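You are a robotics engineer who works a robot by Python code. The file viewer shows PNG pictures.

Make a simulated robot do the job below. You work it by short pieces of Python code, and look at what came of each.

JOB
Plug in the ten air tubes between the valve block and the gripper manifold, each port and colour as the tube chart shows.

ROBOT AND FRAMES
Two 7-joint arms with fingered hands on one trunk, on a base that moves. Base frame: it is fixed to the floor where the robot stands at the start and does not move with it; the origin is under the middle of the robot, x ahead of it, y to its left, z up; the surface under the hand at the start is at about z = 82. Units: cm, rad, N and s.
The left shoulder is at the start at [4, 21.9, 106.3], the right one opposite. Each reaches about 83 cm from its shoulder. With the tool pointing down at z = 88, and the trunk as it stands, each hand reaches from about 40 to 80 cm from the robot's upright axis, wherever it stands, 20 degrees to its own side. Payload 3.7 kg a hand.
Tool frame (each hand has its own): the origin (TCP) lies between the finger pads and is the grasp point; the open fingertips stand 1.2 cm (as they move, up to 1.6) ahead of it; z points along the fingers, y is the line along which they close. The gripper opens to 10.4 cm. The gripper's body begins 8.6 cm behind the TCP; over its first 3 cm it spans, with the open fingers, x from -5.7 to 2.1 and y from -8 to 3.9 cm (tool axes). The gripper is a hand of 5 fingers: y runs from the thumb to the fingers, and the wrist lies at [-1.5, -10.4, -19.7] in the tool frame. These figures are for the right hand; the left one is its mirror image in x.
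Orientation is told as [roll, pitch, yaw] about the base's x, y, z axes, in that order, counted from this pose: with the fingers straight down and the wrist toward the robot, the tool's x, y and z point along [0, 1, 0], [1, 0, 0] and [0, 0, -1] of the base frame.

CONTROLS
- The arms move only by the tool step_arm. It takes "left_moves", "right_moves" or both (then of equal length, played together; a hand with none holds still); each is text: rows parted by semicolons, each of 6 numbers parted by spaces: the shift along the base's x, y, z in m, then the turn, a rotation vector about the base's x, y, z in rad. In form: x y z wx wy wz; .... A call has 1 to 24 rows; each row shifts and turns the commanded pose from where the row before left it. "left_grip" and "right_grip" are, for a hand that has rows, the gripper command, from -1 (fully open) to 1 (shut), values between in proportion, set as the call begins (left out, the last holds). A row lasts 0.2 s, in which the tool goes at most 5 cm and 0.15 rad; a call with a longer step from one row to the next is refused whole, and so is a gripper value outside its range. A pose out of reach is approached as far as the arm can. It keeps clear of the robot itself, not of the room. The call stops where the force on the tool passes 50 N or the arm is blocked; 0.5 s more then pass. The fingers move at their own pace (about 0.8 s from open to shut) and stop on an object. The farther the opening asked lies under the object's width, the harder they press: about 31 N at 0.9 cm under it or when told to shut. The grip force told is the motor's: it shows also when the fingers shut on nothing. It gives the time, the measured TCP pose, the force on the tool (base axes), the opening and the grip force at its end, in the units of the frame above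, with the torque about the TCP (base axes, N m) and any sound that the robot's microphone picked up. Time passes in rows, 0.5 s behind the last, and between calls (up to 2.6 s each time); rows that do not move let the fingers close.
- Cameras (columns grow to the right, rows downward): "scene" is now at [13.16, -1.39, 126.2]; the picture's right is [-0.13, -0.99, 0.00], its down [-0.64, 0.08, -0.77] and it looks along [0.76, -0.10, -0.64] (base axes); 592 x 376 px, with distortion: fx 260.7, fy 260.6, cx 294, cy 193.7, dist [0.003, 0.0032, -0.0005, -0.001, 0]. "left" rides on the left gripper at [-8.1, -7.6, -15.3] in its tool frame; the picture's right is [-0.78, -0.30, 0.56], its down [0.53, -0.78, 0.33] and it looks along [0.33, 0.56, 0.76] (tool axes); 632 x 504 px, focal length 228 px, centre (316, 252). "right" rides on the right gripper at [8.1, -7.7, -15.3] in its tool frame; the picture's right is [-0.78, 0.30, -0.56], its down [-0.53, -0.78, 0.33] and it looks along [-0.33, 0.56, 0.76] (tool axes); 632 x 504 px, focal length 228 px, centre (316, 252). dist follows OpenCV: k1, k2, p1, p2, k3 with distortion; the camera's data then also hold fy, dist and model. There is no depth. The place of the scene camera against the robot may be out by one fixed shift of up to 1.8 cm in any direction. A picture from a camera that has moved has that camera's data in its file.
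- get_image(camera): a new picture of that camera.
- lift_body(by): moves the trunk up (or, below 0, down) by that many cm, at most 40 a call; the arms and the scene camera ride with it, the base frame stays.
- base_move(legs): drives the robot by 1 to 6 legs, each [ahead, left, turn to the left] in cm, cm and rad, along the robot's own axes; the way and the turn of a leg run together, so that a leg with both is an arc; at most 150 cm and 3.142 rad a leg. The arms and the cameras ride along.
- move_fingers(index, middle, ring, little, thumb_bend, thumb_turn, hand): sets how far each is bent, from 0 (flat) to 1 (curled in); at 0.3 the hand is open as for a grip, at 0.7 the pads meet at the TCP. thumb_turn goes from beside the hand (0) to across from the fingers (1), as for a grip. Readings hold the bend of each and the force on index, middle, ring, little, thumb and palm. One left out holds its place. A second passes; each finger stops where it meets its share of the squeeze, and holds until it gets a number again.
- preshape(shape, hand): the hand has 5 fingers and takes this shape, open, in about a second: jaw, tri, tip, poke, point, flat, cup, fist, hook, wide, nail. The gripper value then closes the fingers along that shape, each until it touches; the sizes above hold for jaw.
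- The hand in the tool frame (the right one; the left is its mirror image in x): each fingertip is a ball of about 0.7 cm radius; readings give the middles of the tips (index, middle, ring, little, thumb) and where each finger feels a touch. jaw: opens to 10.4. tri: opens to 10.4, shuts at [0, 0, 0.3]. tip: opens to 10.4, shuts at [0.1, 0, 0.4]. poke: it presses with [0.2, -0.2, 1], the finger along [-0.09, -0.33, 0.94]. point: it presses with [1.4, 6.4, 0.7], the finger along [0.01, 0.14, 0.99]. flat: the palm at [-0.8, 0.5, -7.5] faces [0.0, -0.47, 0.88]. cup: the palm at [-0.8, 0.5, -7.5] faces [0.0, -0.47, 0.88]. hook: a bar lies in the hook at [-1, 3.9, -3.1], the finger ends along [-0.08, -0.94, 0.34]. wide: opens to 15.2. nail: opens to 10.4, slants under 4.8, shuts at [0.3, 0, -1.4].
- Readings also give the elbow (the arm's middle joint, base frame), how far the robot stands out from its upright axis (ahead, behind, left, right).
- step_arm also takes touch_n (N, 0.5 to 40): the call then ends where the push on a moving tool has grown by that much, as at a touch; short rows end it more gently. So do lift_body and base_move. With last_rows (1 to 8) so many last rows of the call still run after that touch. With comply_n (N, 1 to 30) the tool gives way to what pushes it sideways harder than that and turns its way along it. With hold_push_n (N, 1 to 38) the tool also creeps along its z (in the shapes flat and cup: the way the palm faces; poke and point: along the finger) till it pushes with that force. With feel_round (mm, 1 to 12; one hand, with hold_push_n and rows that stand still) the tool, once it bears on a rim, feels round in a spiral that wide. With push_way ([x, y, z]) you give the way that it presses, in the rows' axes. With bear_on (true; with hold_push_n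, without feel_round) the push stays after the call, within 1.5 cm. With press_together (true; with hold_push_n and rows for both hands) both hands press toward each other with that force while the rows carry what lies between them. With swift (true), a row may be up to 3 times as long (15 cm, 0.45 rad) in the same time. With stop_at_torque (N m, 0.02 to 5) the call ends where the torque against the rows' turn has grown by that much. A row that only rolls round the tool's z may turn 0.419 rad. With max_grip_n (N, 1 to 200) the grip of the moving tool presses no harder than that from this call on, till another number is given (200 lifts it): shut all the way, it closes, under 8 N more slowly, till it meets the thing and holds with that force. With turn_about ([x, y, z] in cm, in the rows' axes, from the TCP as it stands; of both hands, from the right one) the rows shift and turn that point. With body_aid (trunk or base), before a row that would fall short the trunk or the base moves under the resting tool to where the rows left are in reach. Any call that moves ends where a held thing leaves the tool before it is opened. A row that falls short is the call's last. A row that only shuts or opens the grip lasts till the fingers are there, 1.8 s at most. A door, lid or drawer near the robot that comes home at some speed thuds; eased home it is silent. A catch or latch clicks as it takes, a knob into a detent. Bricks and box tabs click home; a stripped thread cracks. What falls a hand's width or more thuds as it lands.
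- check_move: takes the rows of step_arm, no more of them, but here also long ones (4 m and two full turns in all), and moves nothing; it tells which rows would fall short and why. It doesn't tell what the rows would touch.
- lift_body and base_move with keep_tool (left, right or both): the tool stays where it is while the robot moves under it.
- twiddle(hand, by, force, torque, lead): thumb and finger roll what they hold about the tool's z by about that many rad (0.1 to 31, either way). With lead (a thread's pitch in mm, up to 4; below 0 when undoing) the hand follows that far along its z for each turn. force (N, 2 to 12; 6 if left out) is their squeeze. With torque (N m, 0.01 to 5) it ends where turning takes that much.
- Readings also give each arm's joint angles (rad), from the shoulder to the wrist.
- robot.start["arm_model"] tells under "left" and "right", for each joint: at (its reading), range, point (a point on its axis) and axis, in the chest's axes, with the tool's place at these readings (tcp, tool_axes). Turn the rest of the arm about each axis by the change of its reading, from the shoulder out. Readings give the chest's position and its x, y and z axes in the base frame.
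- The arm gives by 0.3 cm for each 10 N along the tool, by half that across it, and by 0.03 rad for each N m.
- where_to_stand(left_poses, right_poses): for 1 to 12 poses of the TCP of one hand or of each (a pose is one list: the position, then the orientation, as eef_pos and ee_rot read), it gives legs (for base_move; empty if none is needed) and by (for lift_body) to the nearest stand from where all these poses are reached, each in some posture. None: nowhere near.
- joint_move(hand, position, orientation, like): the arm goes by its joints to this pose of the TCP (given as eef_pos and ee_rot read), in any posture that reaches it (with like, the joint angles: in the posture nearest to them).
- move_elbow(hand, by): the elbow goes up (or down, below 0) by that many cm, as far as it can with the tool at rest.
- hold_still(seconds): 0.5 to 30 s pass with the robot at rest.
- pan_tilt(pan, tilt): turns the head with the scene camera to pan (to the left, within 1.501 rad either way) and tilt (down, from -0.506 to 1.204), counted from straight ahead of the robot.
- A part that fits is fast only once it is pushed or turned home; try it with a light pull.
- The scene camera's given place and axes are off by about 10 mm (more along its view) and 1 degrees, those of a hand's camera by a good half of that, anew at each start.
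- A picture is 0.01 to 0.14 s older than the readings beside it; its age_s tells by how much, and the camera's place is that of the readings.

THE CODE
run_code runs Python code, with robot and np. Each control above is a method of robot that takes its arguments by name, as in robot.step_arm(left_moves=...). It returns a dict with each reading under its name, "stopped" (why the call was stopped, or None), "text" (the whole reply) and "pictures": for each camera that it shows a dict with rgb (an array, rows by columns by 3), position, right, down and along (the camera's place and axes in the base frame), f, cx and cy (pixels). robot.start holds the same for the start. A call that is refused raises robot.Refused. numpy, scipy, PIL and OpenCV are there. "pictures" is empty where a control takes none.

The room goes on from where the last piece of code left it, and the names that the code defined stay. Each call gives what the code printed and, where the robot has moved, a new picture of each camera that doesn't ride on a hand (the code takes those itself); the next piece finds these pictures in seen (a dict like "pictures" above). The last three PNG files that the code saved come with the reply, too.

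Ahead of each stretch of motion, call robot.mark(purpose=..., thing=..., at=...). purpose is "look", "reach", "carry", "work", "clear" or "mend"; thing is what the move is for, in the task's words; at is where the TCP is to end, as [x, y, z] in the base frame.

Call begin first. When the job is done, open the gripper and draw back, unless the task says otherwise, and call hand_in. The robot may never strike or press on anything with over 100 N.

Request:
begin()

```text
The code runs in /workdir/runs/start0.
time_s: 0.0
left_eef_pos: [46.78, 28.02, 115.61]
left_ee_rot: [0.0, 0.0, 0.0]
left_contact_force: [-0.1, 0.3, 0.3]
left_torque: [-0.01, 0.0, -0.01]
left_opening: 10.38
left_grip_force: 0.0
left_shape: jaw
left_bend: [0.3, 0.3, 0.3, 0.3, 0.3, 0.97]
left_finger forces: [0.0, 0.0, 0.0, 0.1, 0.0, 0.0]
left_fingertips: [[-0.67, 5.76, 0.24], [1.1, 5.88, 0.39], [2.77, 5.97, 0.06], [4.31, 5.72, -1.84], [-0.05, -5.81, 0.18]]
left_joint angles: [1.787, 0.834, -0.812, 1.662, 1.3, -2.011, 0.658]
left_elbow: [25.78, 44.7, 112.57]
right_eef_pos: [45.54, -18.94, 114.49]
right_ee_rot: [0.0, 0.002, 0.001]
right_contact_force: [-0.4, -0.3, -0.6]
right_torque: [0.02, -0.03, 0.03]
right_opening: 10.37
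right_grip_force: 0.0
right_shape: jaw
right_bend: [0.3, 0.3, 0.3, 0.3, 0.3, 0.97]
right_finger forces: [0.1, 0.0, 0.0, 0.0, 0.0, 0.0]
right_fingertips: [[0.66, 5.86, 0.38], [-1.1, 5.98, 0.45], [-2.76, 5.94, 0.11], [-4.25, 5.68, -1.9], [-0.03, -5.98, 0.2]]
right_joint angles: [1.843, 0.695, -0.925, 1.78, -1.791, 2.007, -2.199]
right_elbow: [28.31, -41.17, 114.11]
trunk travel left (down, up): [-30.0, 17.1]
robot x, y, heading: [0.11, 0.06, 0.002]
stands out: [54.4, 39.8, 52.4, 48.8]
chest position: [0.08, -0.03, 106.24]
chest axes: [[1.0, 0.0, -0.0017], [0.0, 1.0, -0.0003], [0.0017, 0.0003, 1.0]]
head pan, tilt: [-0.129, 0.698]
at 0 s; pictures: scene
```

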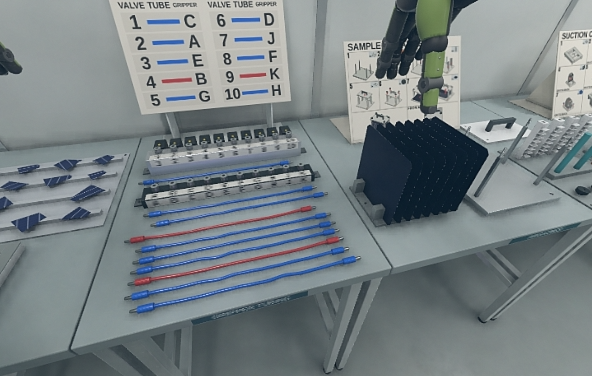

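```python
from PIL import Image
import cv2, json
print(robot.start.keys())
p=robot.start['pictures']['scene']
print({k:v for k,v in p.items() if k!='rgb'})
Image.fromarray(p['rgb']).resize((1776,1128),Image.LANCZOS).save('a.png')
for c in ['left','right']:
    r=robot.get_image(camera=c)
    q=r['pictures'][c]
    print({k:v for k,v in q.items() if k!='rgb'})
    Image.fromarray(q['rgb']).resize((1264,1008),Image.LANCZOS).save(c+'.png')
print(robot.start['arm_model'])
```

```text
dict_keys(['stopped', 'text', 'time_s', 'left_eef_pos', 'left_ee_rot', 'left_contact_force', 'left_torque', 'left_opening', 'left_grip_force', 'left_shape', 'left_bend', 'left_finger forces', 'left_fingertips', 'left_joint angles', 'left_elbow', 'right_eef_pos', 'right_ee_rot', 'right_contact_force', 'right_torque', 'right_opening', 'right_grip_force', 'right_shape', 'right_bend', 'right_finger forces', 'right_fingertips', 'right_joint angles', 'right_elbow', 'trunk travel left (down, up)', 'robot x, y, heading', 'stands out', 'chest position', 'chest axes', 'head pan, tilt', 'pictures', 'arm_model'])
{'position': array([ 13.16,  -1.39, 126.2 ]), 'right': array([-1.291e-01, -9.916e-01,  6.000e-04]), 'down': array([-0.6385,  0.0827, -0.7652]), 'along': array([ 0.7587, -0.0992, -0.6438]), 'f': 260.7, 'cx': 294.0, 'cy': 193.7, 'fy': 260.6, 'dist': array([ 0.003 ,  0.0032, -0.0005, -0.001 ,  0.    ]), 'model': 'radial', 'age_s': 0.034}
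{'position': array([ 39.23,  19.98, 130.69]), 'right': array([-0.2975, -0.7763, -0.5557]), 'down': array([-0.7766,  0.5353, -0.3322]), 'along': array([ 0.5554,  0.3327, -0.7621]), 'f': 228.3, 'cx': 316.0, 'cy': 252.0, 'age_s': 0.014}
{'position': array([ 37.75, -10.87, 129.58]), 'right': array([ 0.2973, -0.7758,  0.5565]), 'down': array([-0.7771, -0.5353, -0.3311]), 'along': array([ 0.5548, -0.334 , -0.762 ]), 'f': 228.3, 'cx': 316.0, 'cy': 252.0, 'age_s': 0.035}
{'left': {'at': [1.78774, 0.83339, -0.81088, 1.66225, 1.3001, -2.01132, 0.65799], 'range': [[-1.15192, 2.96706], [-0.40143, 2.56563], [-2.56563, 2.56563], [0.03491, 2.51327], [-2.86234, 2.86234], [-2.00713, 2.00713], [-3.00197, 3.00197]], 'point': [[3.82, 15.03, 0.07], [3.82, 21.88, 0.07], [10.07, 28.92, 1.46], [25.39, 44.38, 6.28], [29.7, 40.58, 13.95], [35.93, 29.57, 29.32], [39.25, 29.57, 24.94]], 'axis': [[0.0, -1.0, -0.0003], [-0.2168, -0.0003, 0.9762], [-0.6563, -0.7402, -0.146], [0.655, -0.4629, -0.5973], [-0.3129, 0.5533, -0.772], [-0.4876, -0.7911, -0.3693], [-0.6038, 0.0, 0.7971]], 'slides': [False, False, False, False, False, False, False], 'tcp': [46.42, 28.07, 9.62], 'tool_axes': [[0.0001, 1.0, 0.0001], [1.0, -0.0001, 0.0025], [0.0025, 0.0001, -1.0]]}, 'right': {'at': [1.84289, 0.69447, -0.92537, 1.77971, -1.79071, 2.00765, -2.19877], 'range': [[-1.15192, 2.96706], [-0.40143, 2.56563], [-2.56563, 2.56563], [0.03491, 2.51327], [-2.86234, 2.86234], [-2.00713, 2.00713], [-3.00197, 3.00197]], 'point': [[3.82, -15.1, 0.06], [3.82, -21.95, 0.06], [10.86, -28.04, 2.03], [27.95, -41.02, 8.08], [31.12, -35.15, 14.95], [34.48, -20.56, 28.07], [37.8, -20.56, 23.69]], 'axis': [[0.0, -1.0, -0.0003], [0.2704, 0.0003, -0.9628], [0.7398, -0.64, 0.2075], [-0.5866, -0.4625, 0.6649], [0.169, 0.733, 0.6589], [-0.6451,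 0.5877, -0.4883], [0.6037, 0.0002, -0.7972]], 'slides': [False, False, False, False, False, False, False], 'tcp': [44.97, -19.05, 8.37], 'tool_axes': [[0.0, 1.0, 0.0003], [1.0, 0.0, 0.0024], [0.0024, 0.0003, -1.0]]}}
at 0 s; pictures: a.png, left.png, right.png
```

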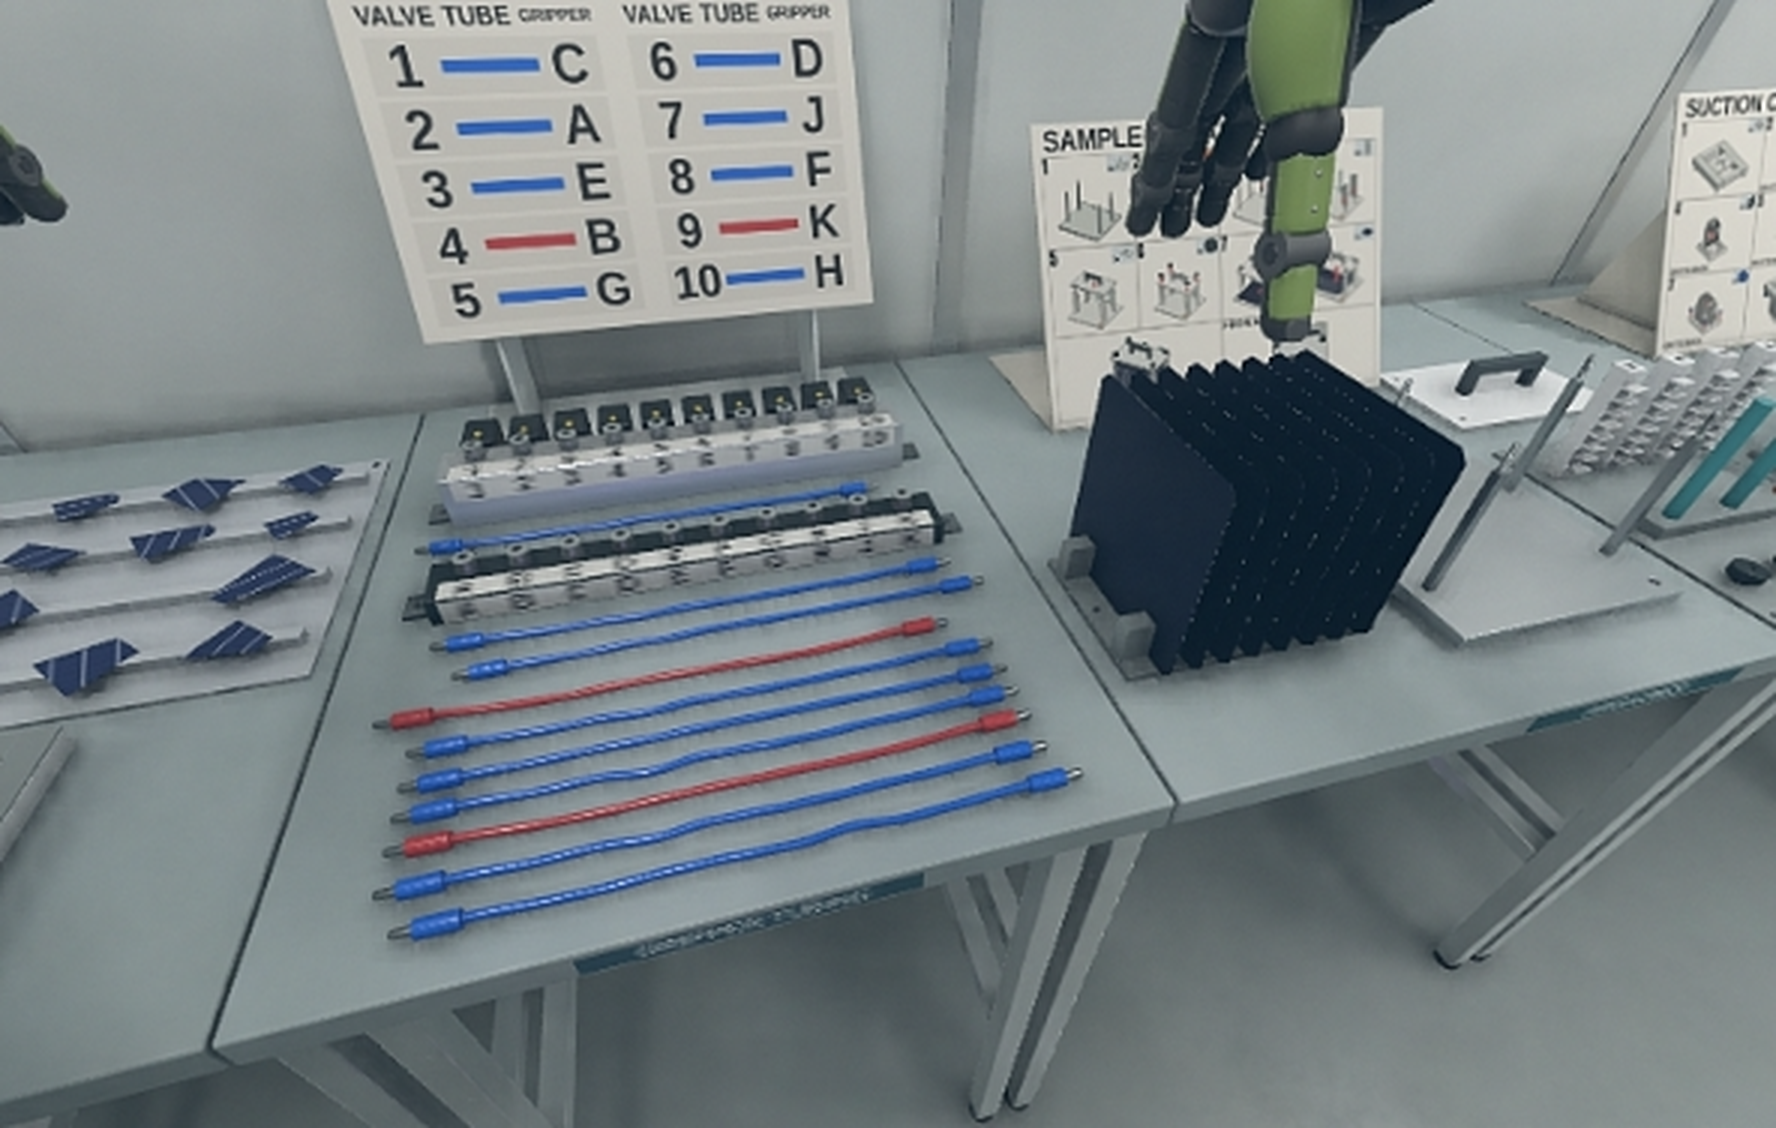

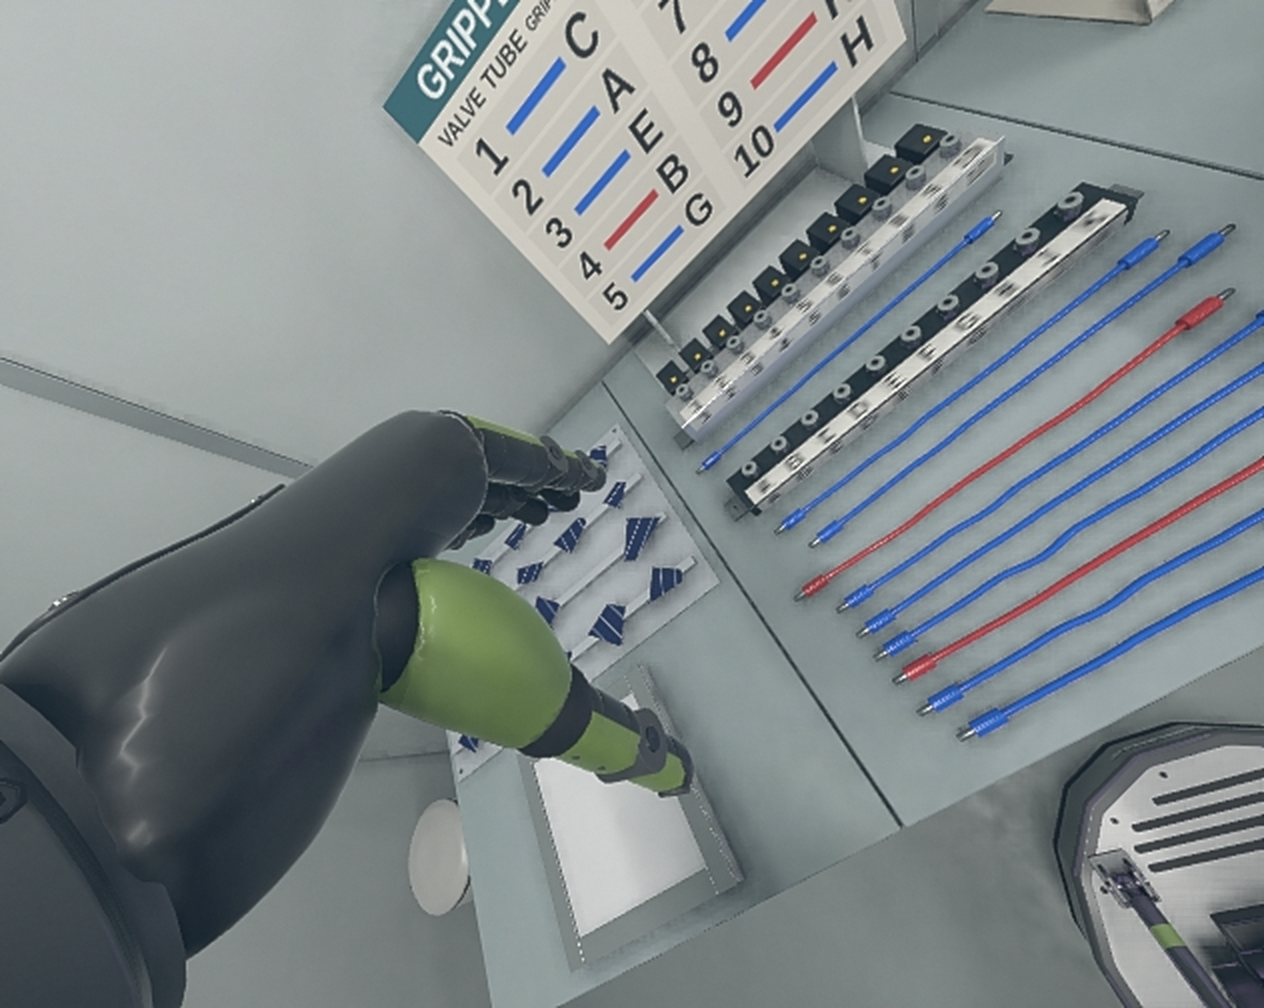

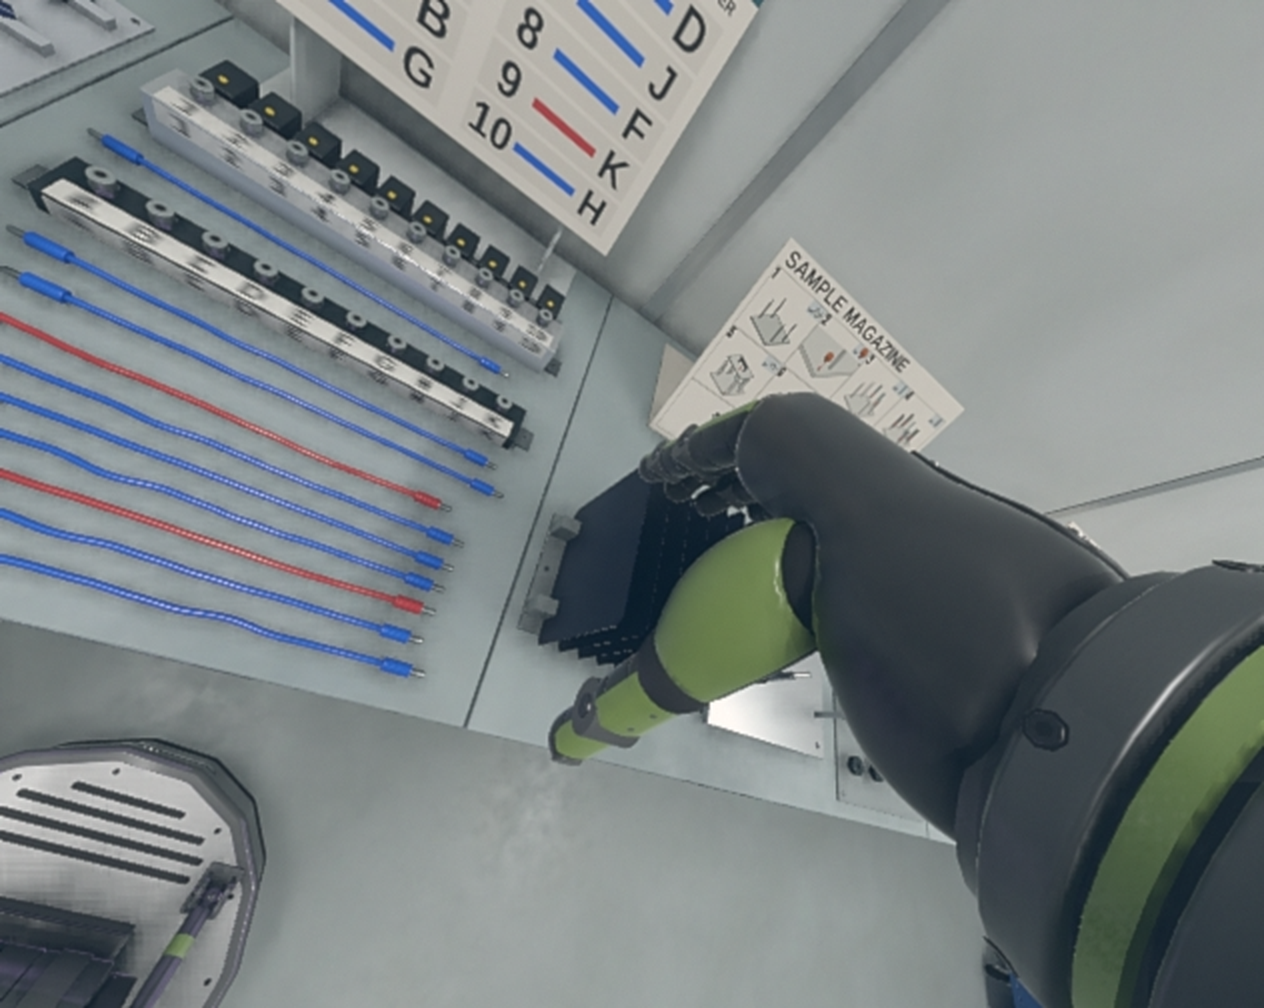

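```python
import time
from scipy.spatial.transform import Rotation as Rot
from PIL import ImageDraw
np.set_printoptions(precision=2,suppress=True,linewidth=160)
def grab(c,n=4):
    ims=[];
    for i in range(n):
        r=robot.get_image(camera=c); q=r['pictures'][c]; ims.append(q['rgb'].astype(np.float32))
    q=dict(q); q['rgb']=np.clip(np.mean(ims,0)+0.5,0,255).astype(np.uint8); q['cam']=c
    q['rd']={k:v for k,v in r.items() if k not in('pictures','text')}
    return q
def crop(q,x0,y0,x1,y1,s,name,pts=None,grid=10):
    im=Image.fromarray(q['rgb']).crop((x0,y0,x1,y1)).resize(((x1-x0)*s,(y1-y0)*s),Image.BICUBIC)
    d=ImageDraw.Draw(im)
    if grid:
        for x in range((x0//grid+1)*grid,x1,grid):
            X=(x-x0+0.5)*s; d.line([X,0,X,6],fill=(255,255,0)); 
            if x%(2*grid)==0: d.text((X+2,6),str(x),fill=(255,255,0))
        for y in range((y0//grid+1)*grid,y1,grid):
            Y=(y-y0+0.5)*s; d.line([0,Y,6,Y],fill=(255,255,0)); 
            if y%(2*grid)==0: d.text((8,Y-4),str(y),fill=(255,255,0))
    if pts is not None:
        for (u,v) in pts:
            X=(u-x0+0.5)*s;Y=(v-y0+0.5)*s
            d.line([X-4,Y,X+4,Y],fill=(0,255,0));d.line([X,Y-4,X,Y+4],fill=(0,255,0))
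    im.save(name); return im
S0=grab('scene',6);L0=grab('left',6);R0=grab('right',6)
print(S0['rd'].keys(), S0['rd'].get('time_s'))
crop(S0,115,110,335,230,8,'a.png')
crop(L0,325,50,625,290,5,'b.png')
crop(R0,0,20,290,260,5,'c.png')
```

```text
dict_keys(['stopped', 'taken']) None
at 0 s; pictures: a.png, b.png, c.png
```

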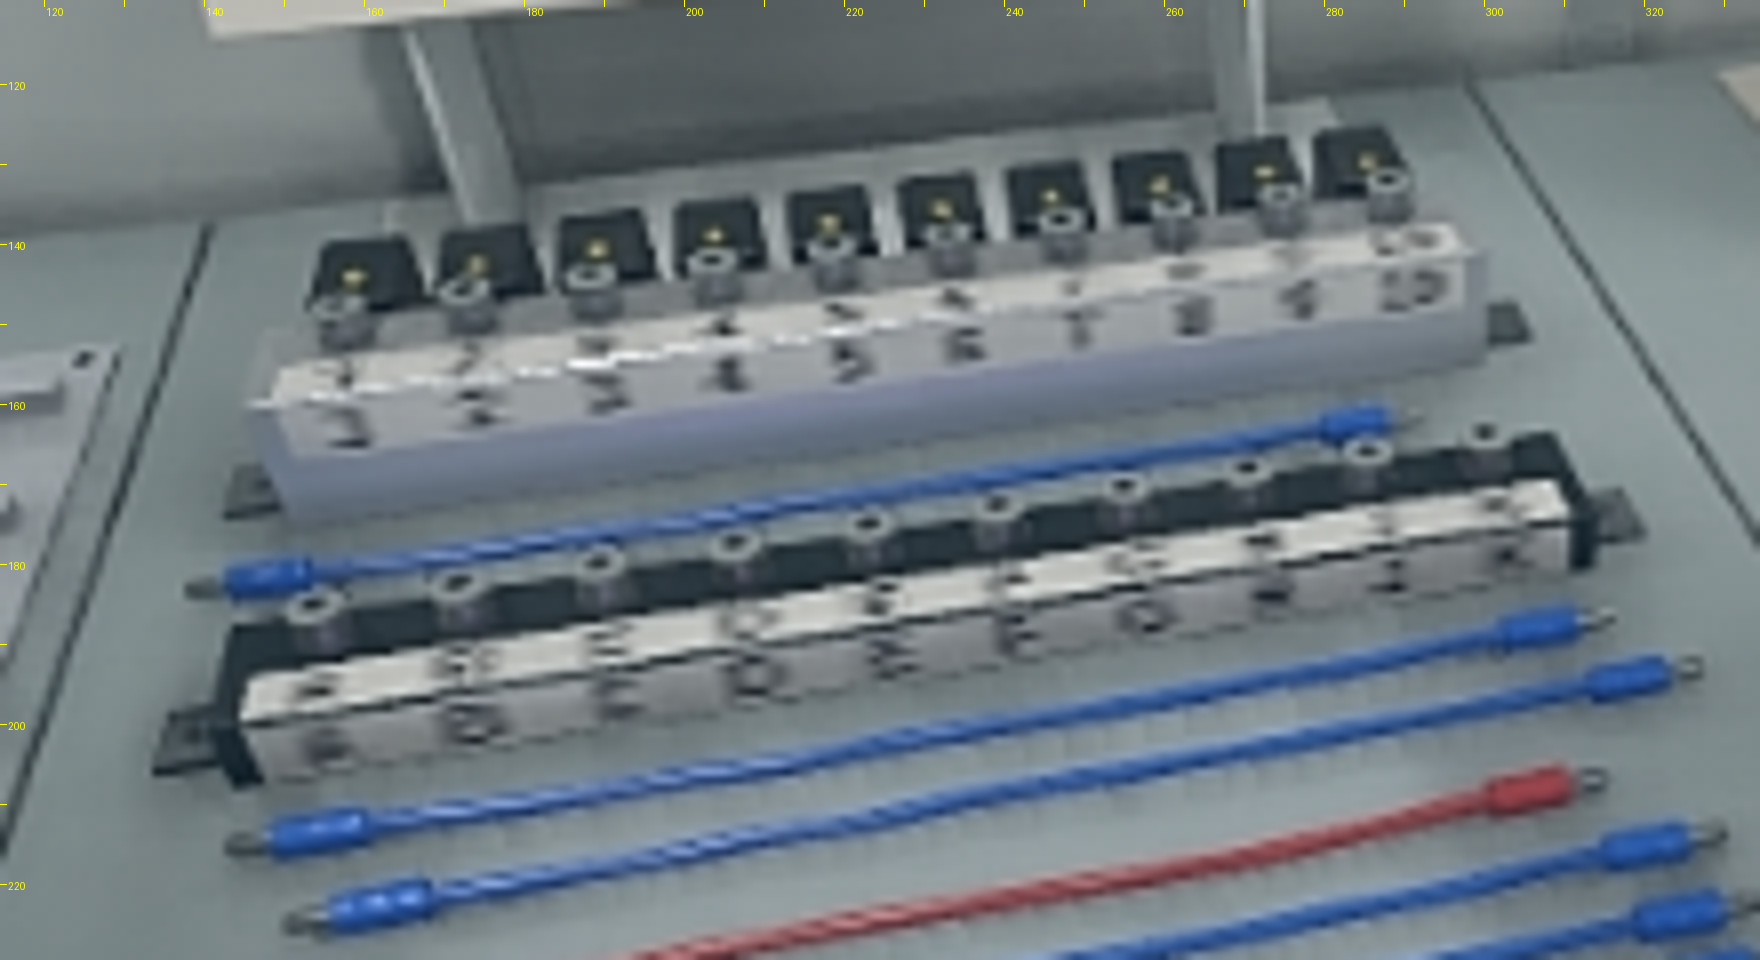

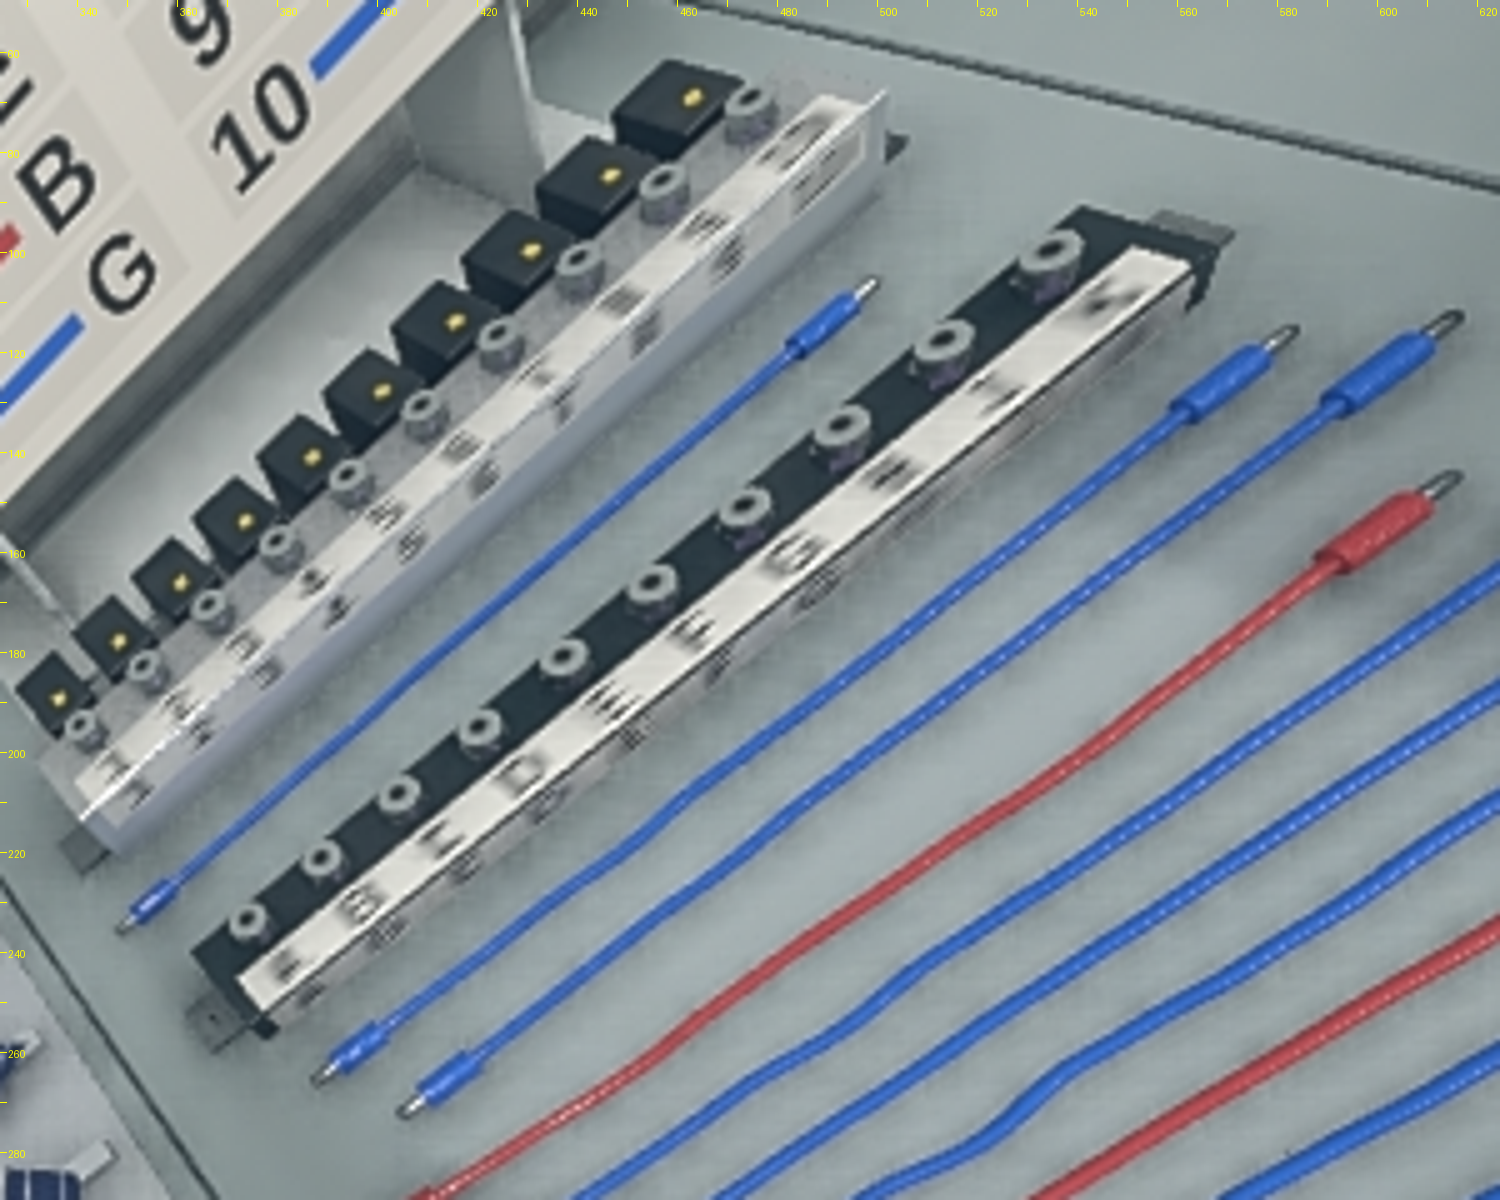

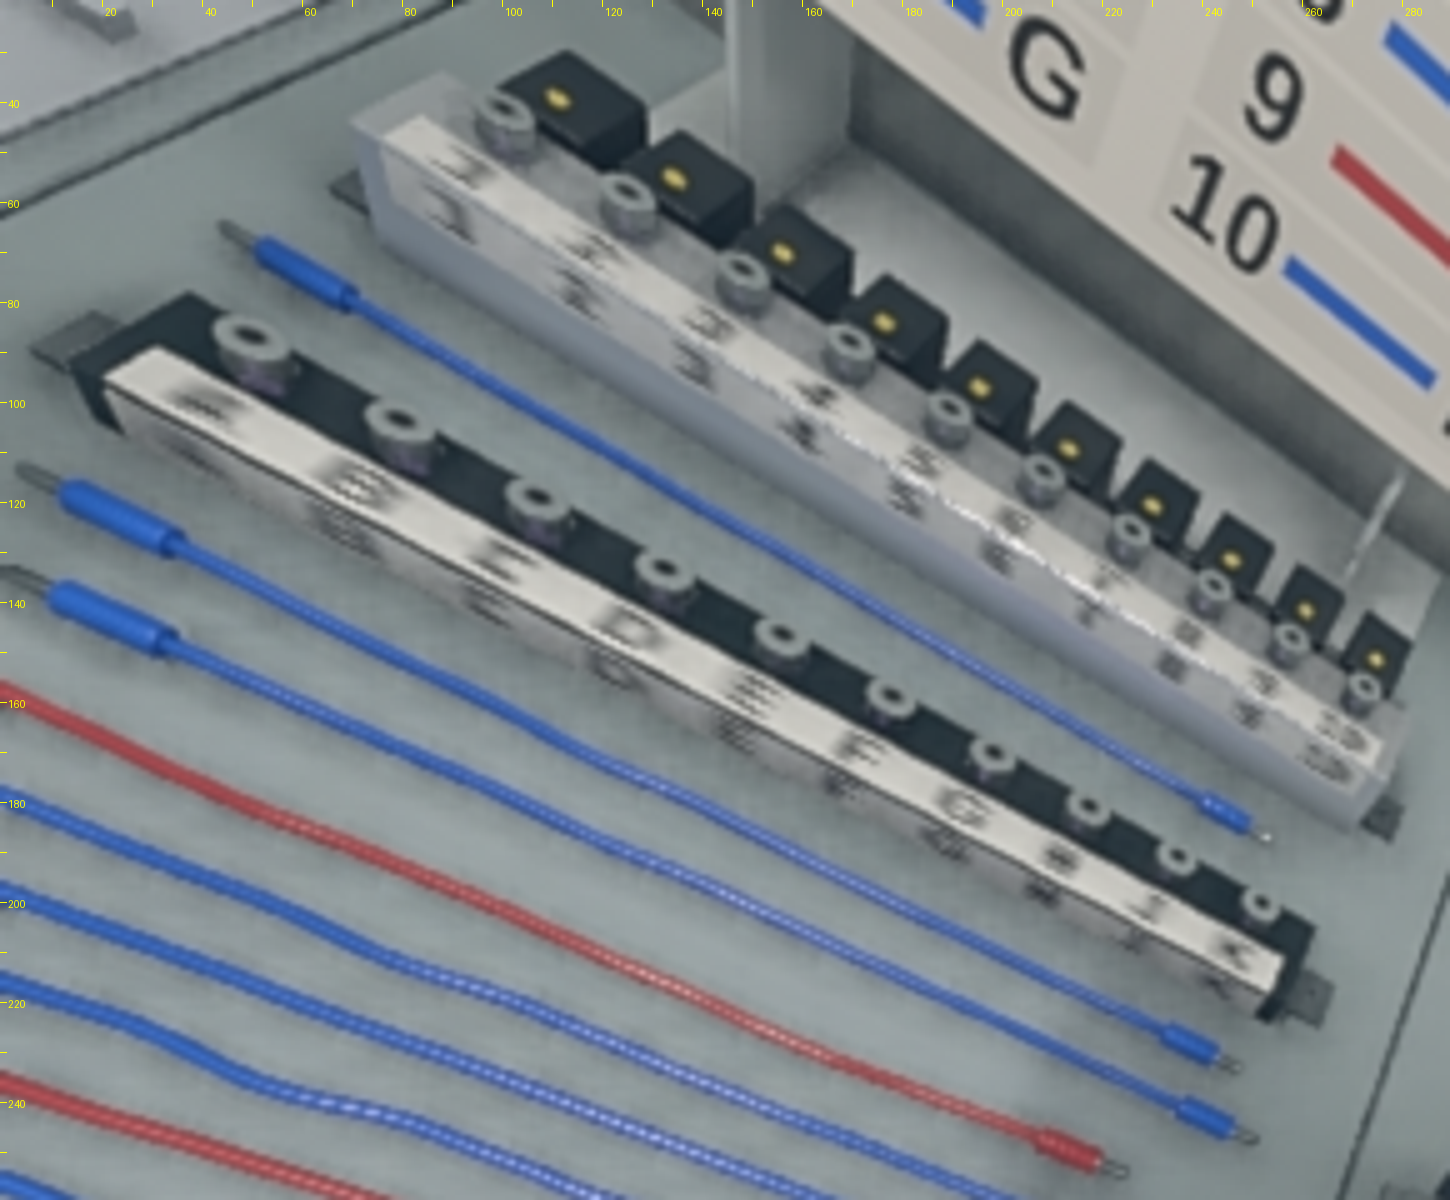

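```python
from scipy.optimize import least_squares
def c2p(L,x0,y0,s): return np.array([(x0+x/s-0.5,y0+y/s-0.5) for x,y in L])
sV=c2p([(338,306),(465,291),(590,275),(712,261),(830,247),(947,233),(1060,219),(1172,205),(1280,193),(1387,179)],115,110,8)
sM=c2p([(314,604),(458,583),(598,563),(735,543),(868,524),(997,504),(1124,486),(1247,468),(1367,451),(1485,432)],115,110,8)
lV=c2p([(80,727),(143,667),(208,605),(277,542),(347,475),(421,406),(497,334),(578,259),(662,181),(750,98)],325,50,5)
lM=c2p([(247,920),(321,858),(398,794),(479,727),(563,656),(652,583),(745,505),(842,425),(944,340),(1051,250)],325,50,5)
rV=c2p([(504,107),(627,191),(742,268),(849,340),(948,408),(1042,471),(1130,531),(1212,586),(1289,638),(1363,688)],0,20,5)
rM=c2p([(251,335),(400,419),(537,496),(664,567),(782,634),(890,695),(992,752),(1088,805),(1177,855),(1261,902)],0,20,5)
def Rcam(q): return np.array([q['right'],q['down'],q['along']]).T
def ray(q,uv):
    uv=np.atleast_2d(uv).astype(float)
    if 'dist' in q:
        K=np.array([[q['f'],0,q['cx']],[0,q['fy'],q['cy']],[0,0,1]])
        n=cv2.undistortPoints(uv.reshape(-1,1,2),K,q['dist']).reshape(-1,2)
    else: n=(uv-[q['cx'],q['cy']])/q['f']
    d=np.c_[n,np.ones(len(n))]@Rcam(q).T
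    return d/np.linalg.norm(d,axis=1)[:,None]
def proj(q,P):
    P=np.atleast_2d(P); c=(P-q['position'])@Rcam(q); n=c[:,:2]/c[:,2:]
    if 'dist' in q:
        k1,k2,p1,p2,k3=q['dist']; x,y=n.T; r2=x*x+y*y; g=1+k1*r2+k2*r2*r2
        n=np.c_[x*g+2*p1*x*y+p2*(r2+2*x*x),y*g+p1*(r2+2*y*y)+2*p2*x*y]
    return n*[q['f'],q.get('fy',q['f'])]+[q['cx'],q['cy']]
def tri(obs):
    A=np.zeros((3,3));b=np.zeros(3)
    for q,uv in obs:
        d=ray(q,uv)[0];M=np.eye(3)-np.outer(d,d);A+=M;b+=M@q['position']
    P=np.linalg.solve(A,b)
    return P,[float(np.linalg.norm(proj(q,P)[0]-uv)) for q,uv in obs]
def onz(q,uv,z):
    d=ray(q,uv); return q['position']+d*((z-q['position'][2])/d[:,2])[:,None]
for i in range(10): print(i+1,*tri([(L0,lV[i]),(R0,rV[i])]),*tri([(S0,sV[i]),(L0,lV[i]),(R0,rV[i])]))
for i in range(10): print('ABCDEFGHJK'[i],*tri([(L0,lM[i]),(R0,rM[i])]),*tri([(S0,sM[i]),(L0,lM[i]),(R0,rM[i])]))
crop(S0,115,195,235,325,9,'a.png')
crop(S0,270,150,380,280,9,'b.png')
```

```text
1 [79.51 26.51 88.75] [1.3637560088300518, 1.9025540140151915] [78.56 26.35 90.05] [3.7192267177237905, 0.48444949882072985, 7.9648805920760735]
2 [79.86 22.45 88.96] [1.6627054747660033, 2.182034031842336] [78.98 22.4  90.14] [3.364994308377216, 0.8106369749973539, 7.112164568257867]
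3 [80.26 18.44 89.15] [1.8660955401367516, 2.3093132790393116] [79.44 18.46 90.25] [2.96459905717708, 1.001606901237065, 6.313799802325934]
4 [80.6  14.46 89.31] [1.9027600226757742, 2.2237137950933388] [79.85 14.53 90.32] [2.5914776918141755, 1.0573499408045468, 5.489877527089726]
5 [80.98 10.53 89.47] [2.2730058400270696, 2.5060446420338387] [80.29 10.65 90.4 ] [2.263641262469721, 1.4573317384630038, 5.086604366524688]
6 [81.37  6.6  89.62] [2.399862234451764, 2.499082117542966] [80.75  6.75 90.46] [1.9171243634042272, 1.6091087083218887, 4.537879137225684]
7 [81.83  2.71 89.7 ] [2.6872804533374115, 2.64263733431016] [81.23  2.88 90.5 ] [1.7076164482332108, 1.8928528884661746, 4.338926903847602]
8 [82.14 -1.15 89.9 ] [2.8191915221880306, 2.6188966642470835] [81.61 -0.99 90.62] [1.4120390937647709, 2.061526173299076, 3.927176515999204]
9 [82.47 -4.97 90.08] [3.0021840437751495, 2.6341117277606805] [82.03 -4.82 90.68] [1.1445657799223907, 2.2980189872968793, 3.6089647742118873]
10 [82.87 -8.83 90.21] [3.2822924642611975, 2.7167724804701123] [82.47 -8.68 90.77] [1.057325634324644, 2.5707922363098157, 3.533779132360563]
A [66.51 24.66 86.28] [0.9037308409783719, 1.2849449177014478] [66.01 24.7  87.27] [3.7727067093801567, 0.8199323467541095, 7.033286267980034]
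B [66.94 20.63 86.46] [1.0629111806955343, 1.4066219725504399] [66.49 20.74 87.34] [3.31305213956881, 0.8894940262690691, 5.897865300730935]
C [67.38 16.65 86.63] [1.1666887143262767, 1.44461838498636] [66.98 16.8  87.4 ] [2.842039719431805, 0.9342080154048763, 4.897167397266983]
D [67.79 12.68 86.81] [1.2275110604557475, 1.4263066883426376] [67.45 12.86 87.48] [2.371854144065992, 0.9519509760658432, 4.0244888550130264]
E [68.25  8.73 86.95] [1.4804651590273374, 1.6117793275212526] [67.95  8.93 87.52] [1.994226172086563, 1.2033397264640107, 3.46222620492808]
F [68.6   4.84 87.18] [1.5768019384699443, 1.6157518191683846] [68.34  5.03 87.68] [1.5946102556927513, 1.2636590788087136, 2.9555116889795423]
G [69.    0.95 87.39] [1.746844086620629, 1.6844376951471938] [68.81  1.12 87.75] [1.1623268788456007, 1.519919764744083, 2.458150550108067]
H [69.46 -2.91 87.51] [1.7271729353752583, 1.5714783235031047] [69.3  -2.76 87.8 ] [0.8311556207087777, 1.5301885716852426, 2.061403655431266]
J [69.87 -6.73 87.69] [1.8832672085133093, 1.6149814426153883] [69.78 -6.63 87.85] [0.4905068670824476, 1.7710091474248724, 1.8249664721208902]
K [ 70.31 -10.55  87.84] [2.0841791762683957, 1.6843959359152627] [ 70.25 -10.51  87.95] [0.19204474222097656, 1.9703407676913633, 1.7969825644597688]
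at 0 s; pictures: a.png, b.png
```

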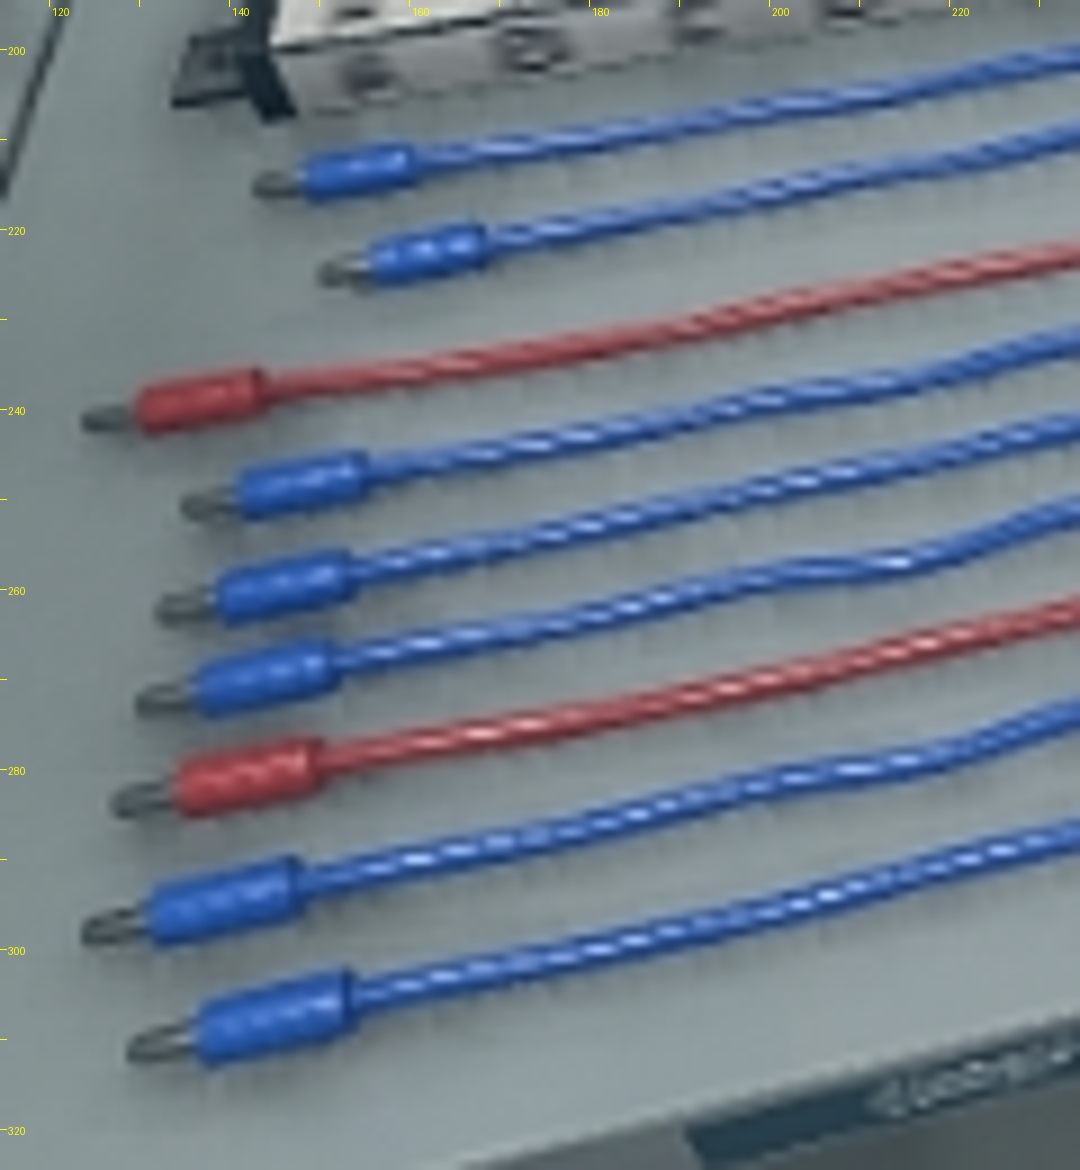

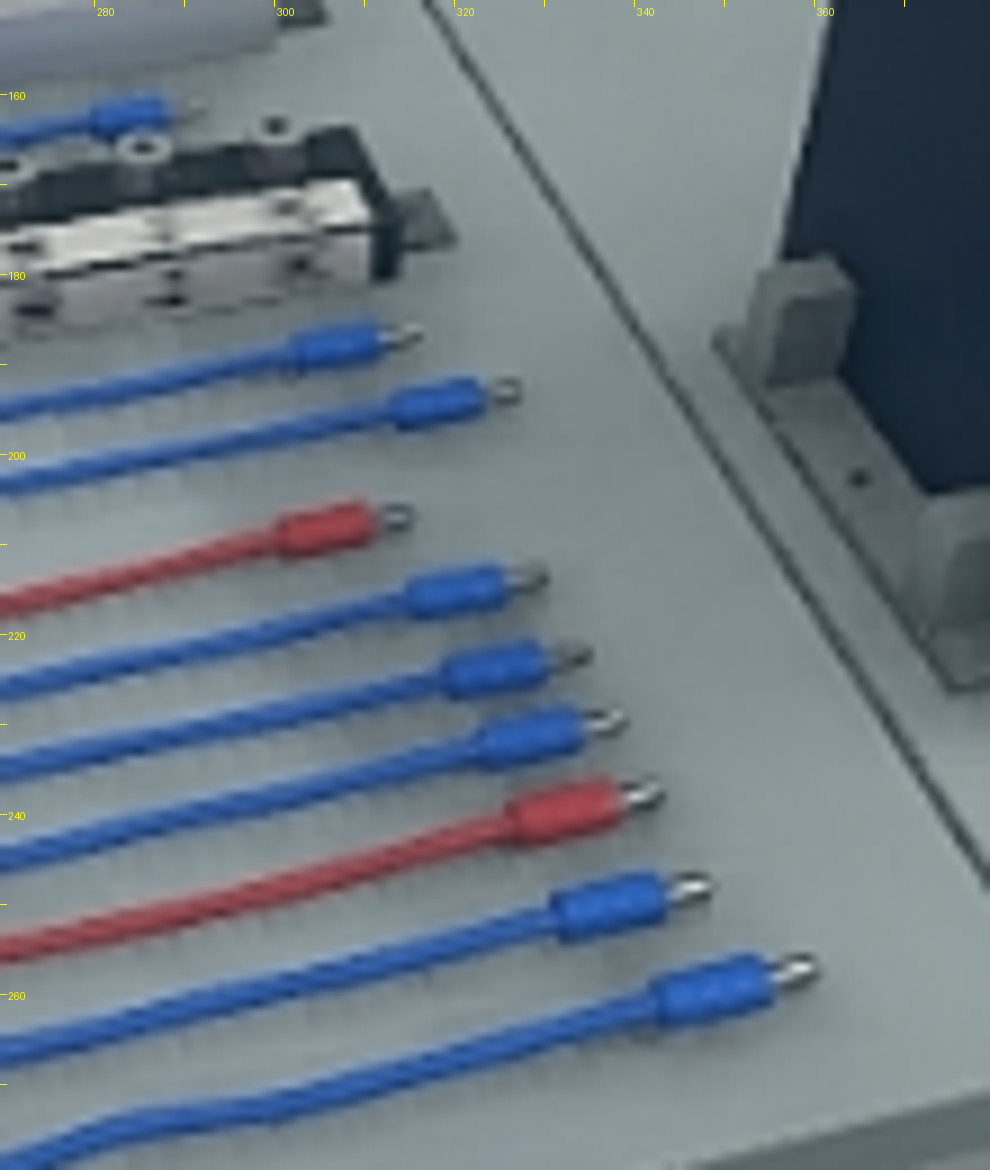

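```python
crop(L0,375,245,525,385,8,'a.png')
crop(R0,185,205,275,350,8,'b.png')
crop(L0,280,0,480,190,6,'c.png')
```

```text
at 0 s; pictures: a.png, b.png, c.png
```

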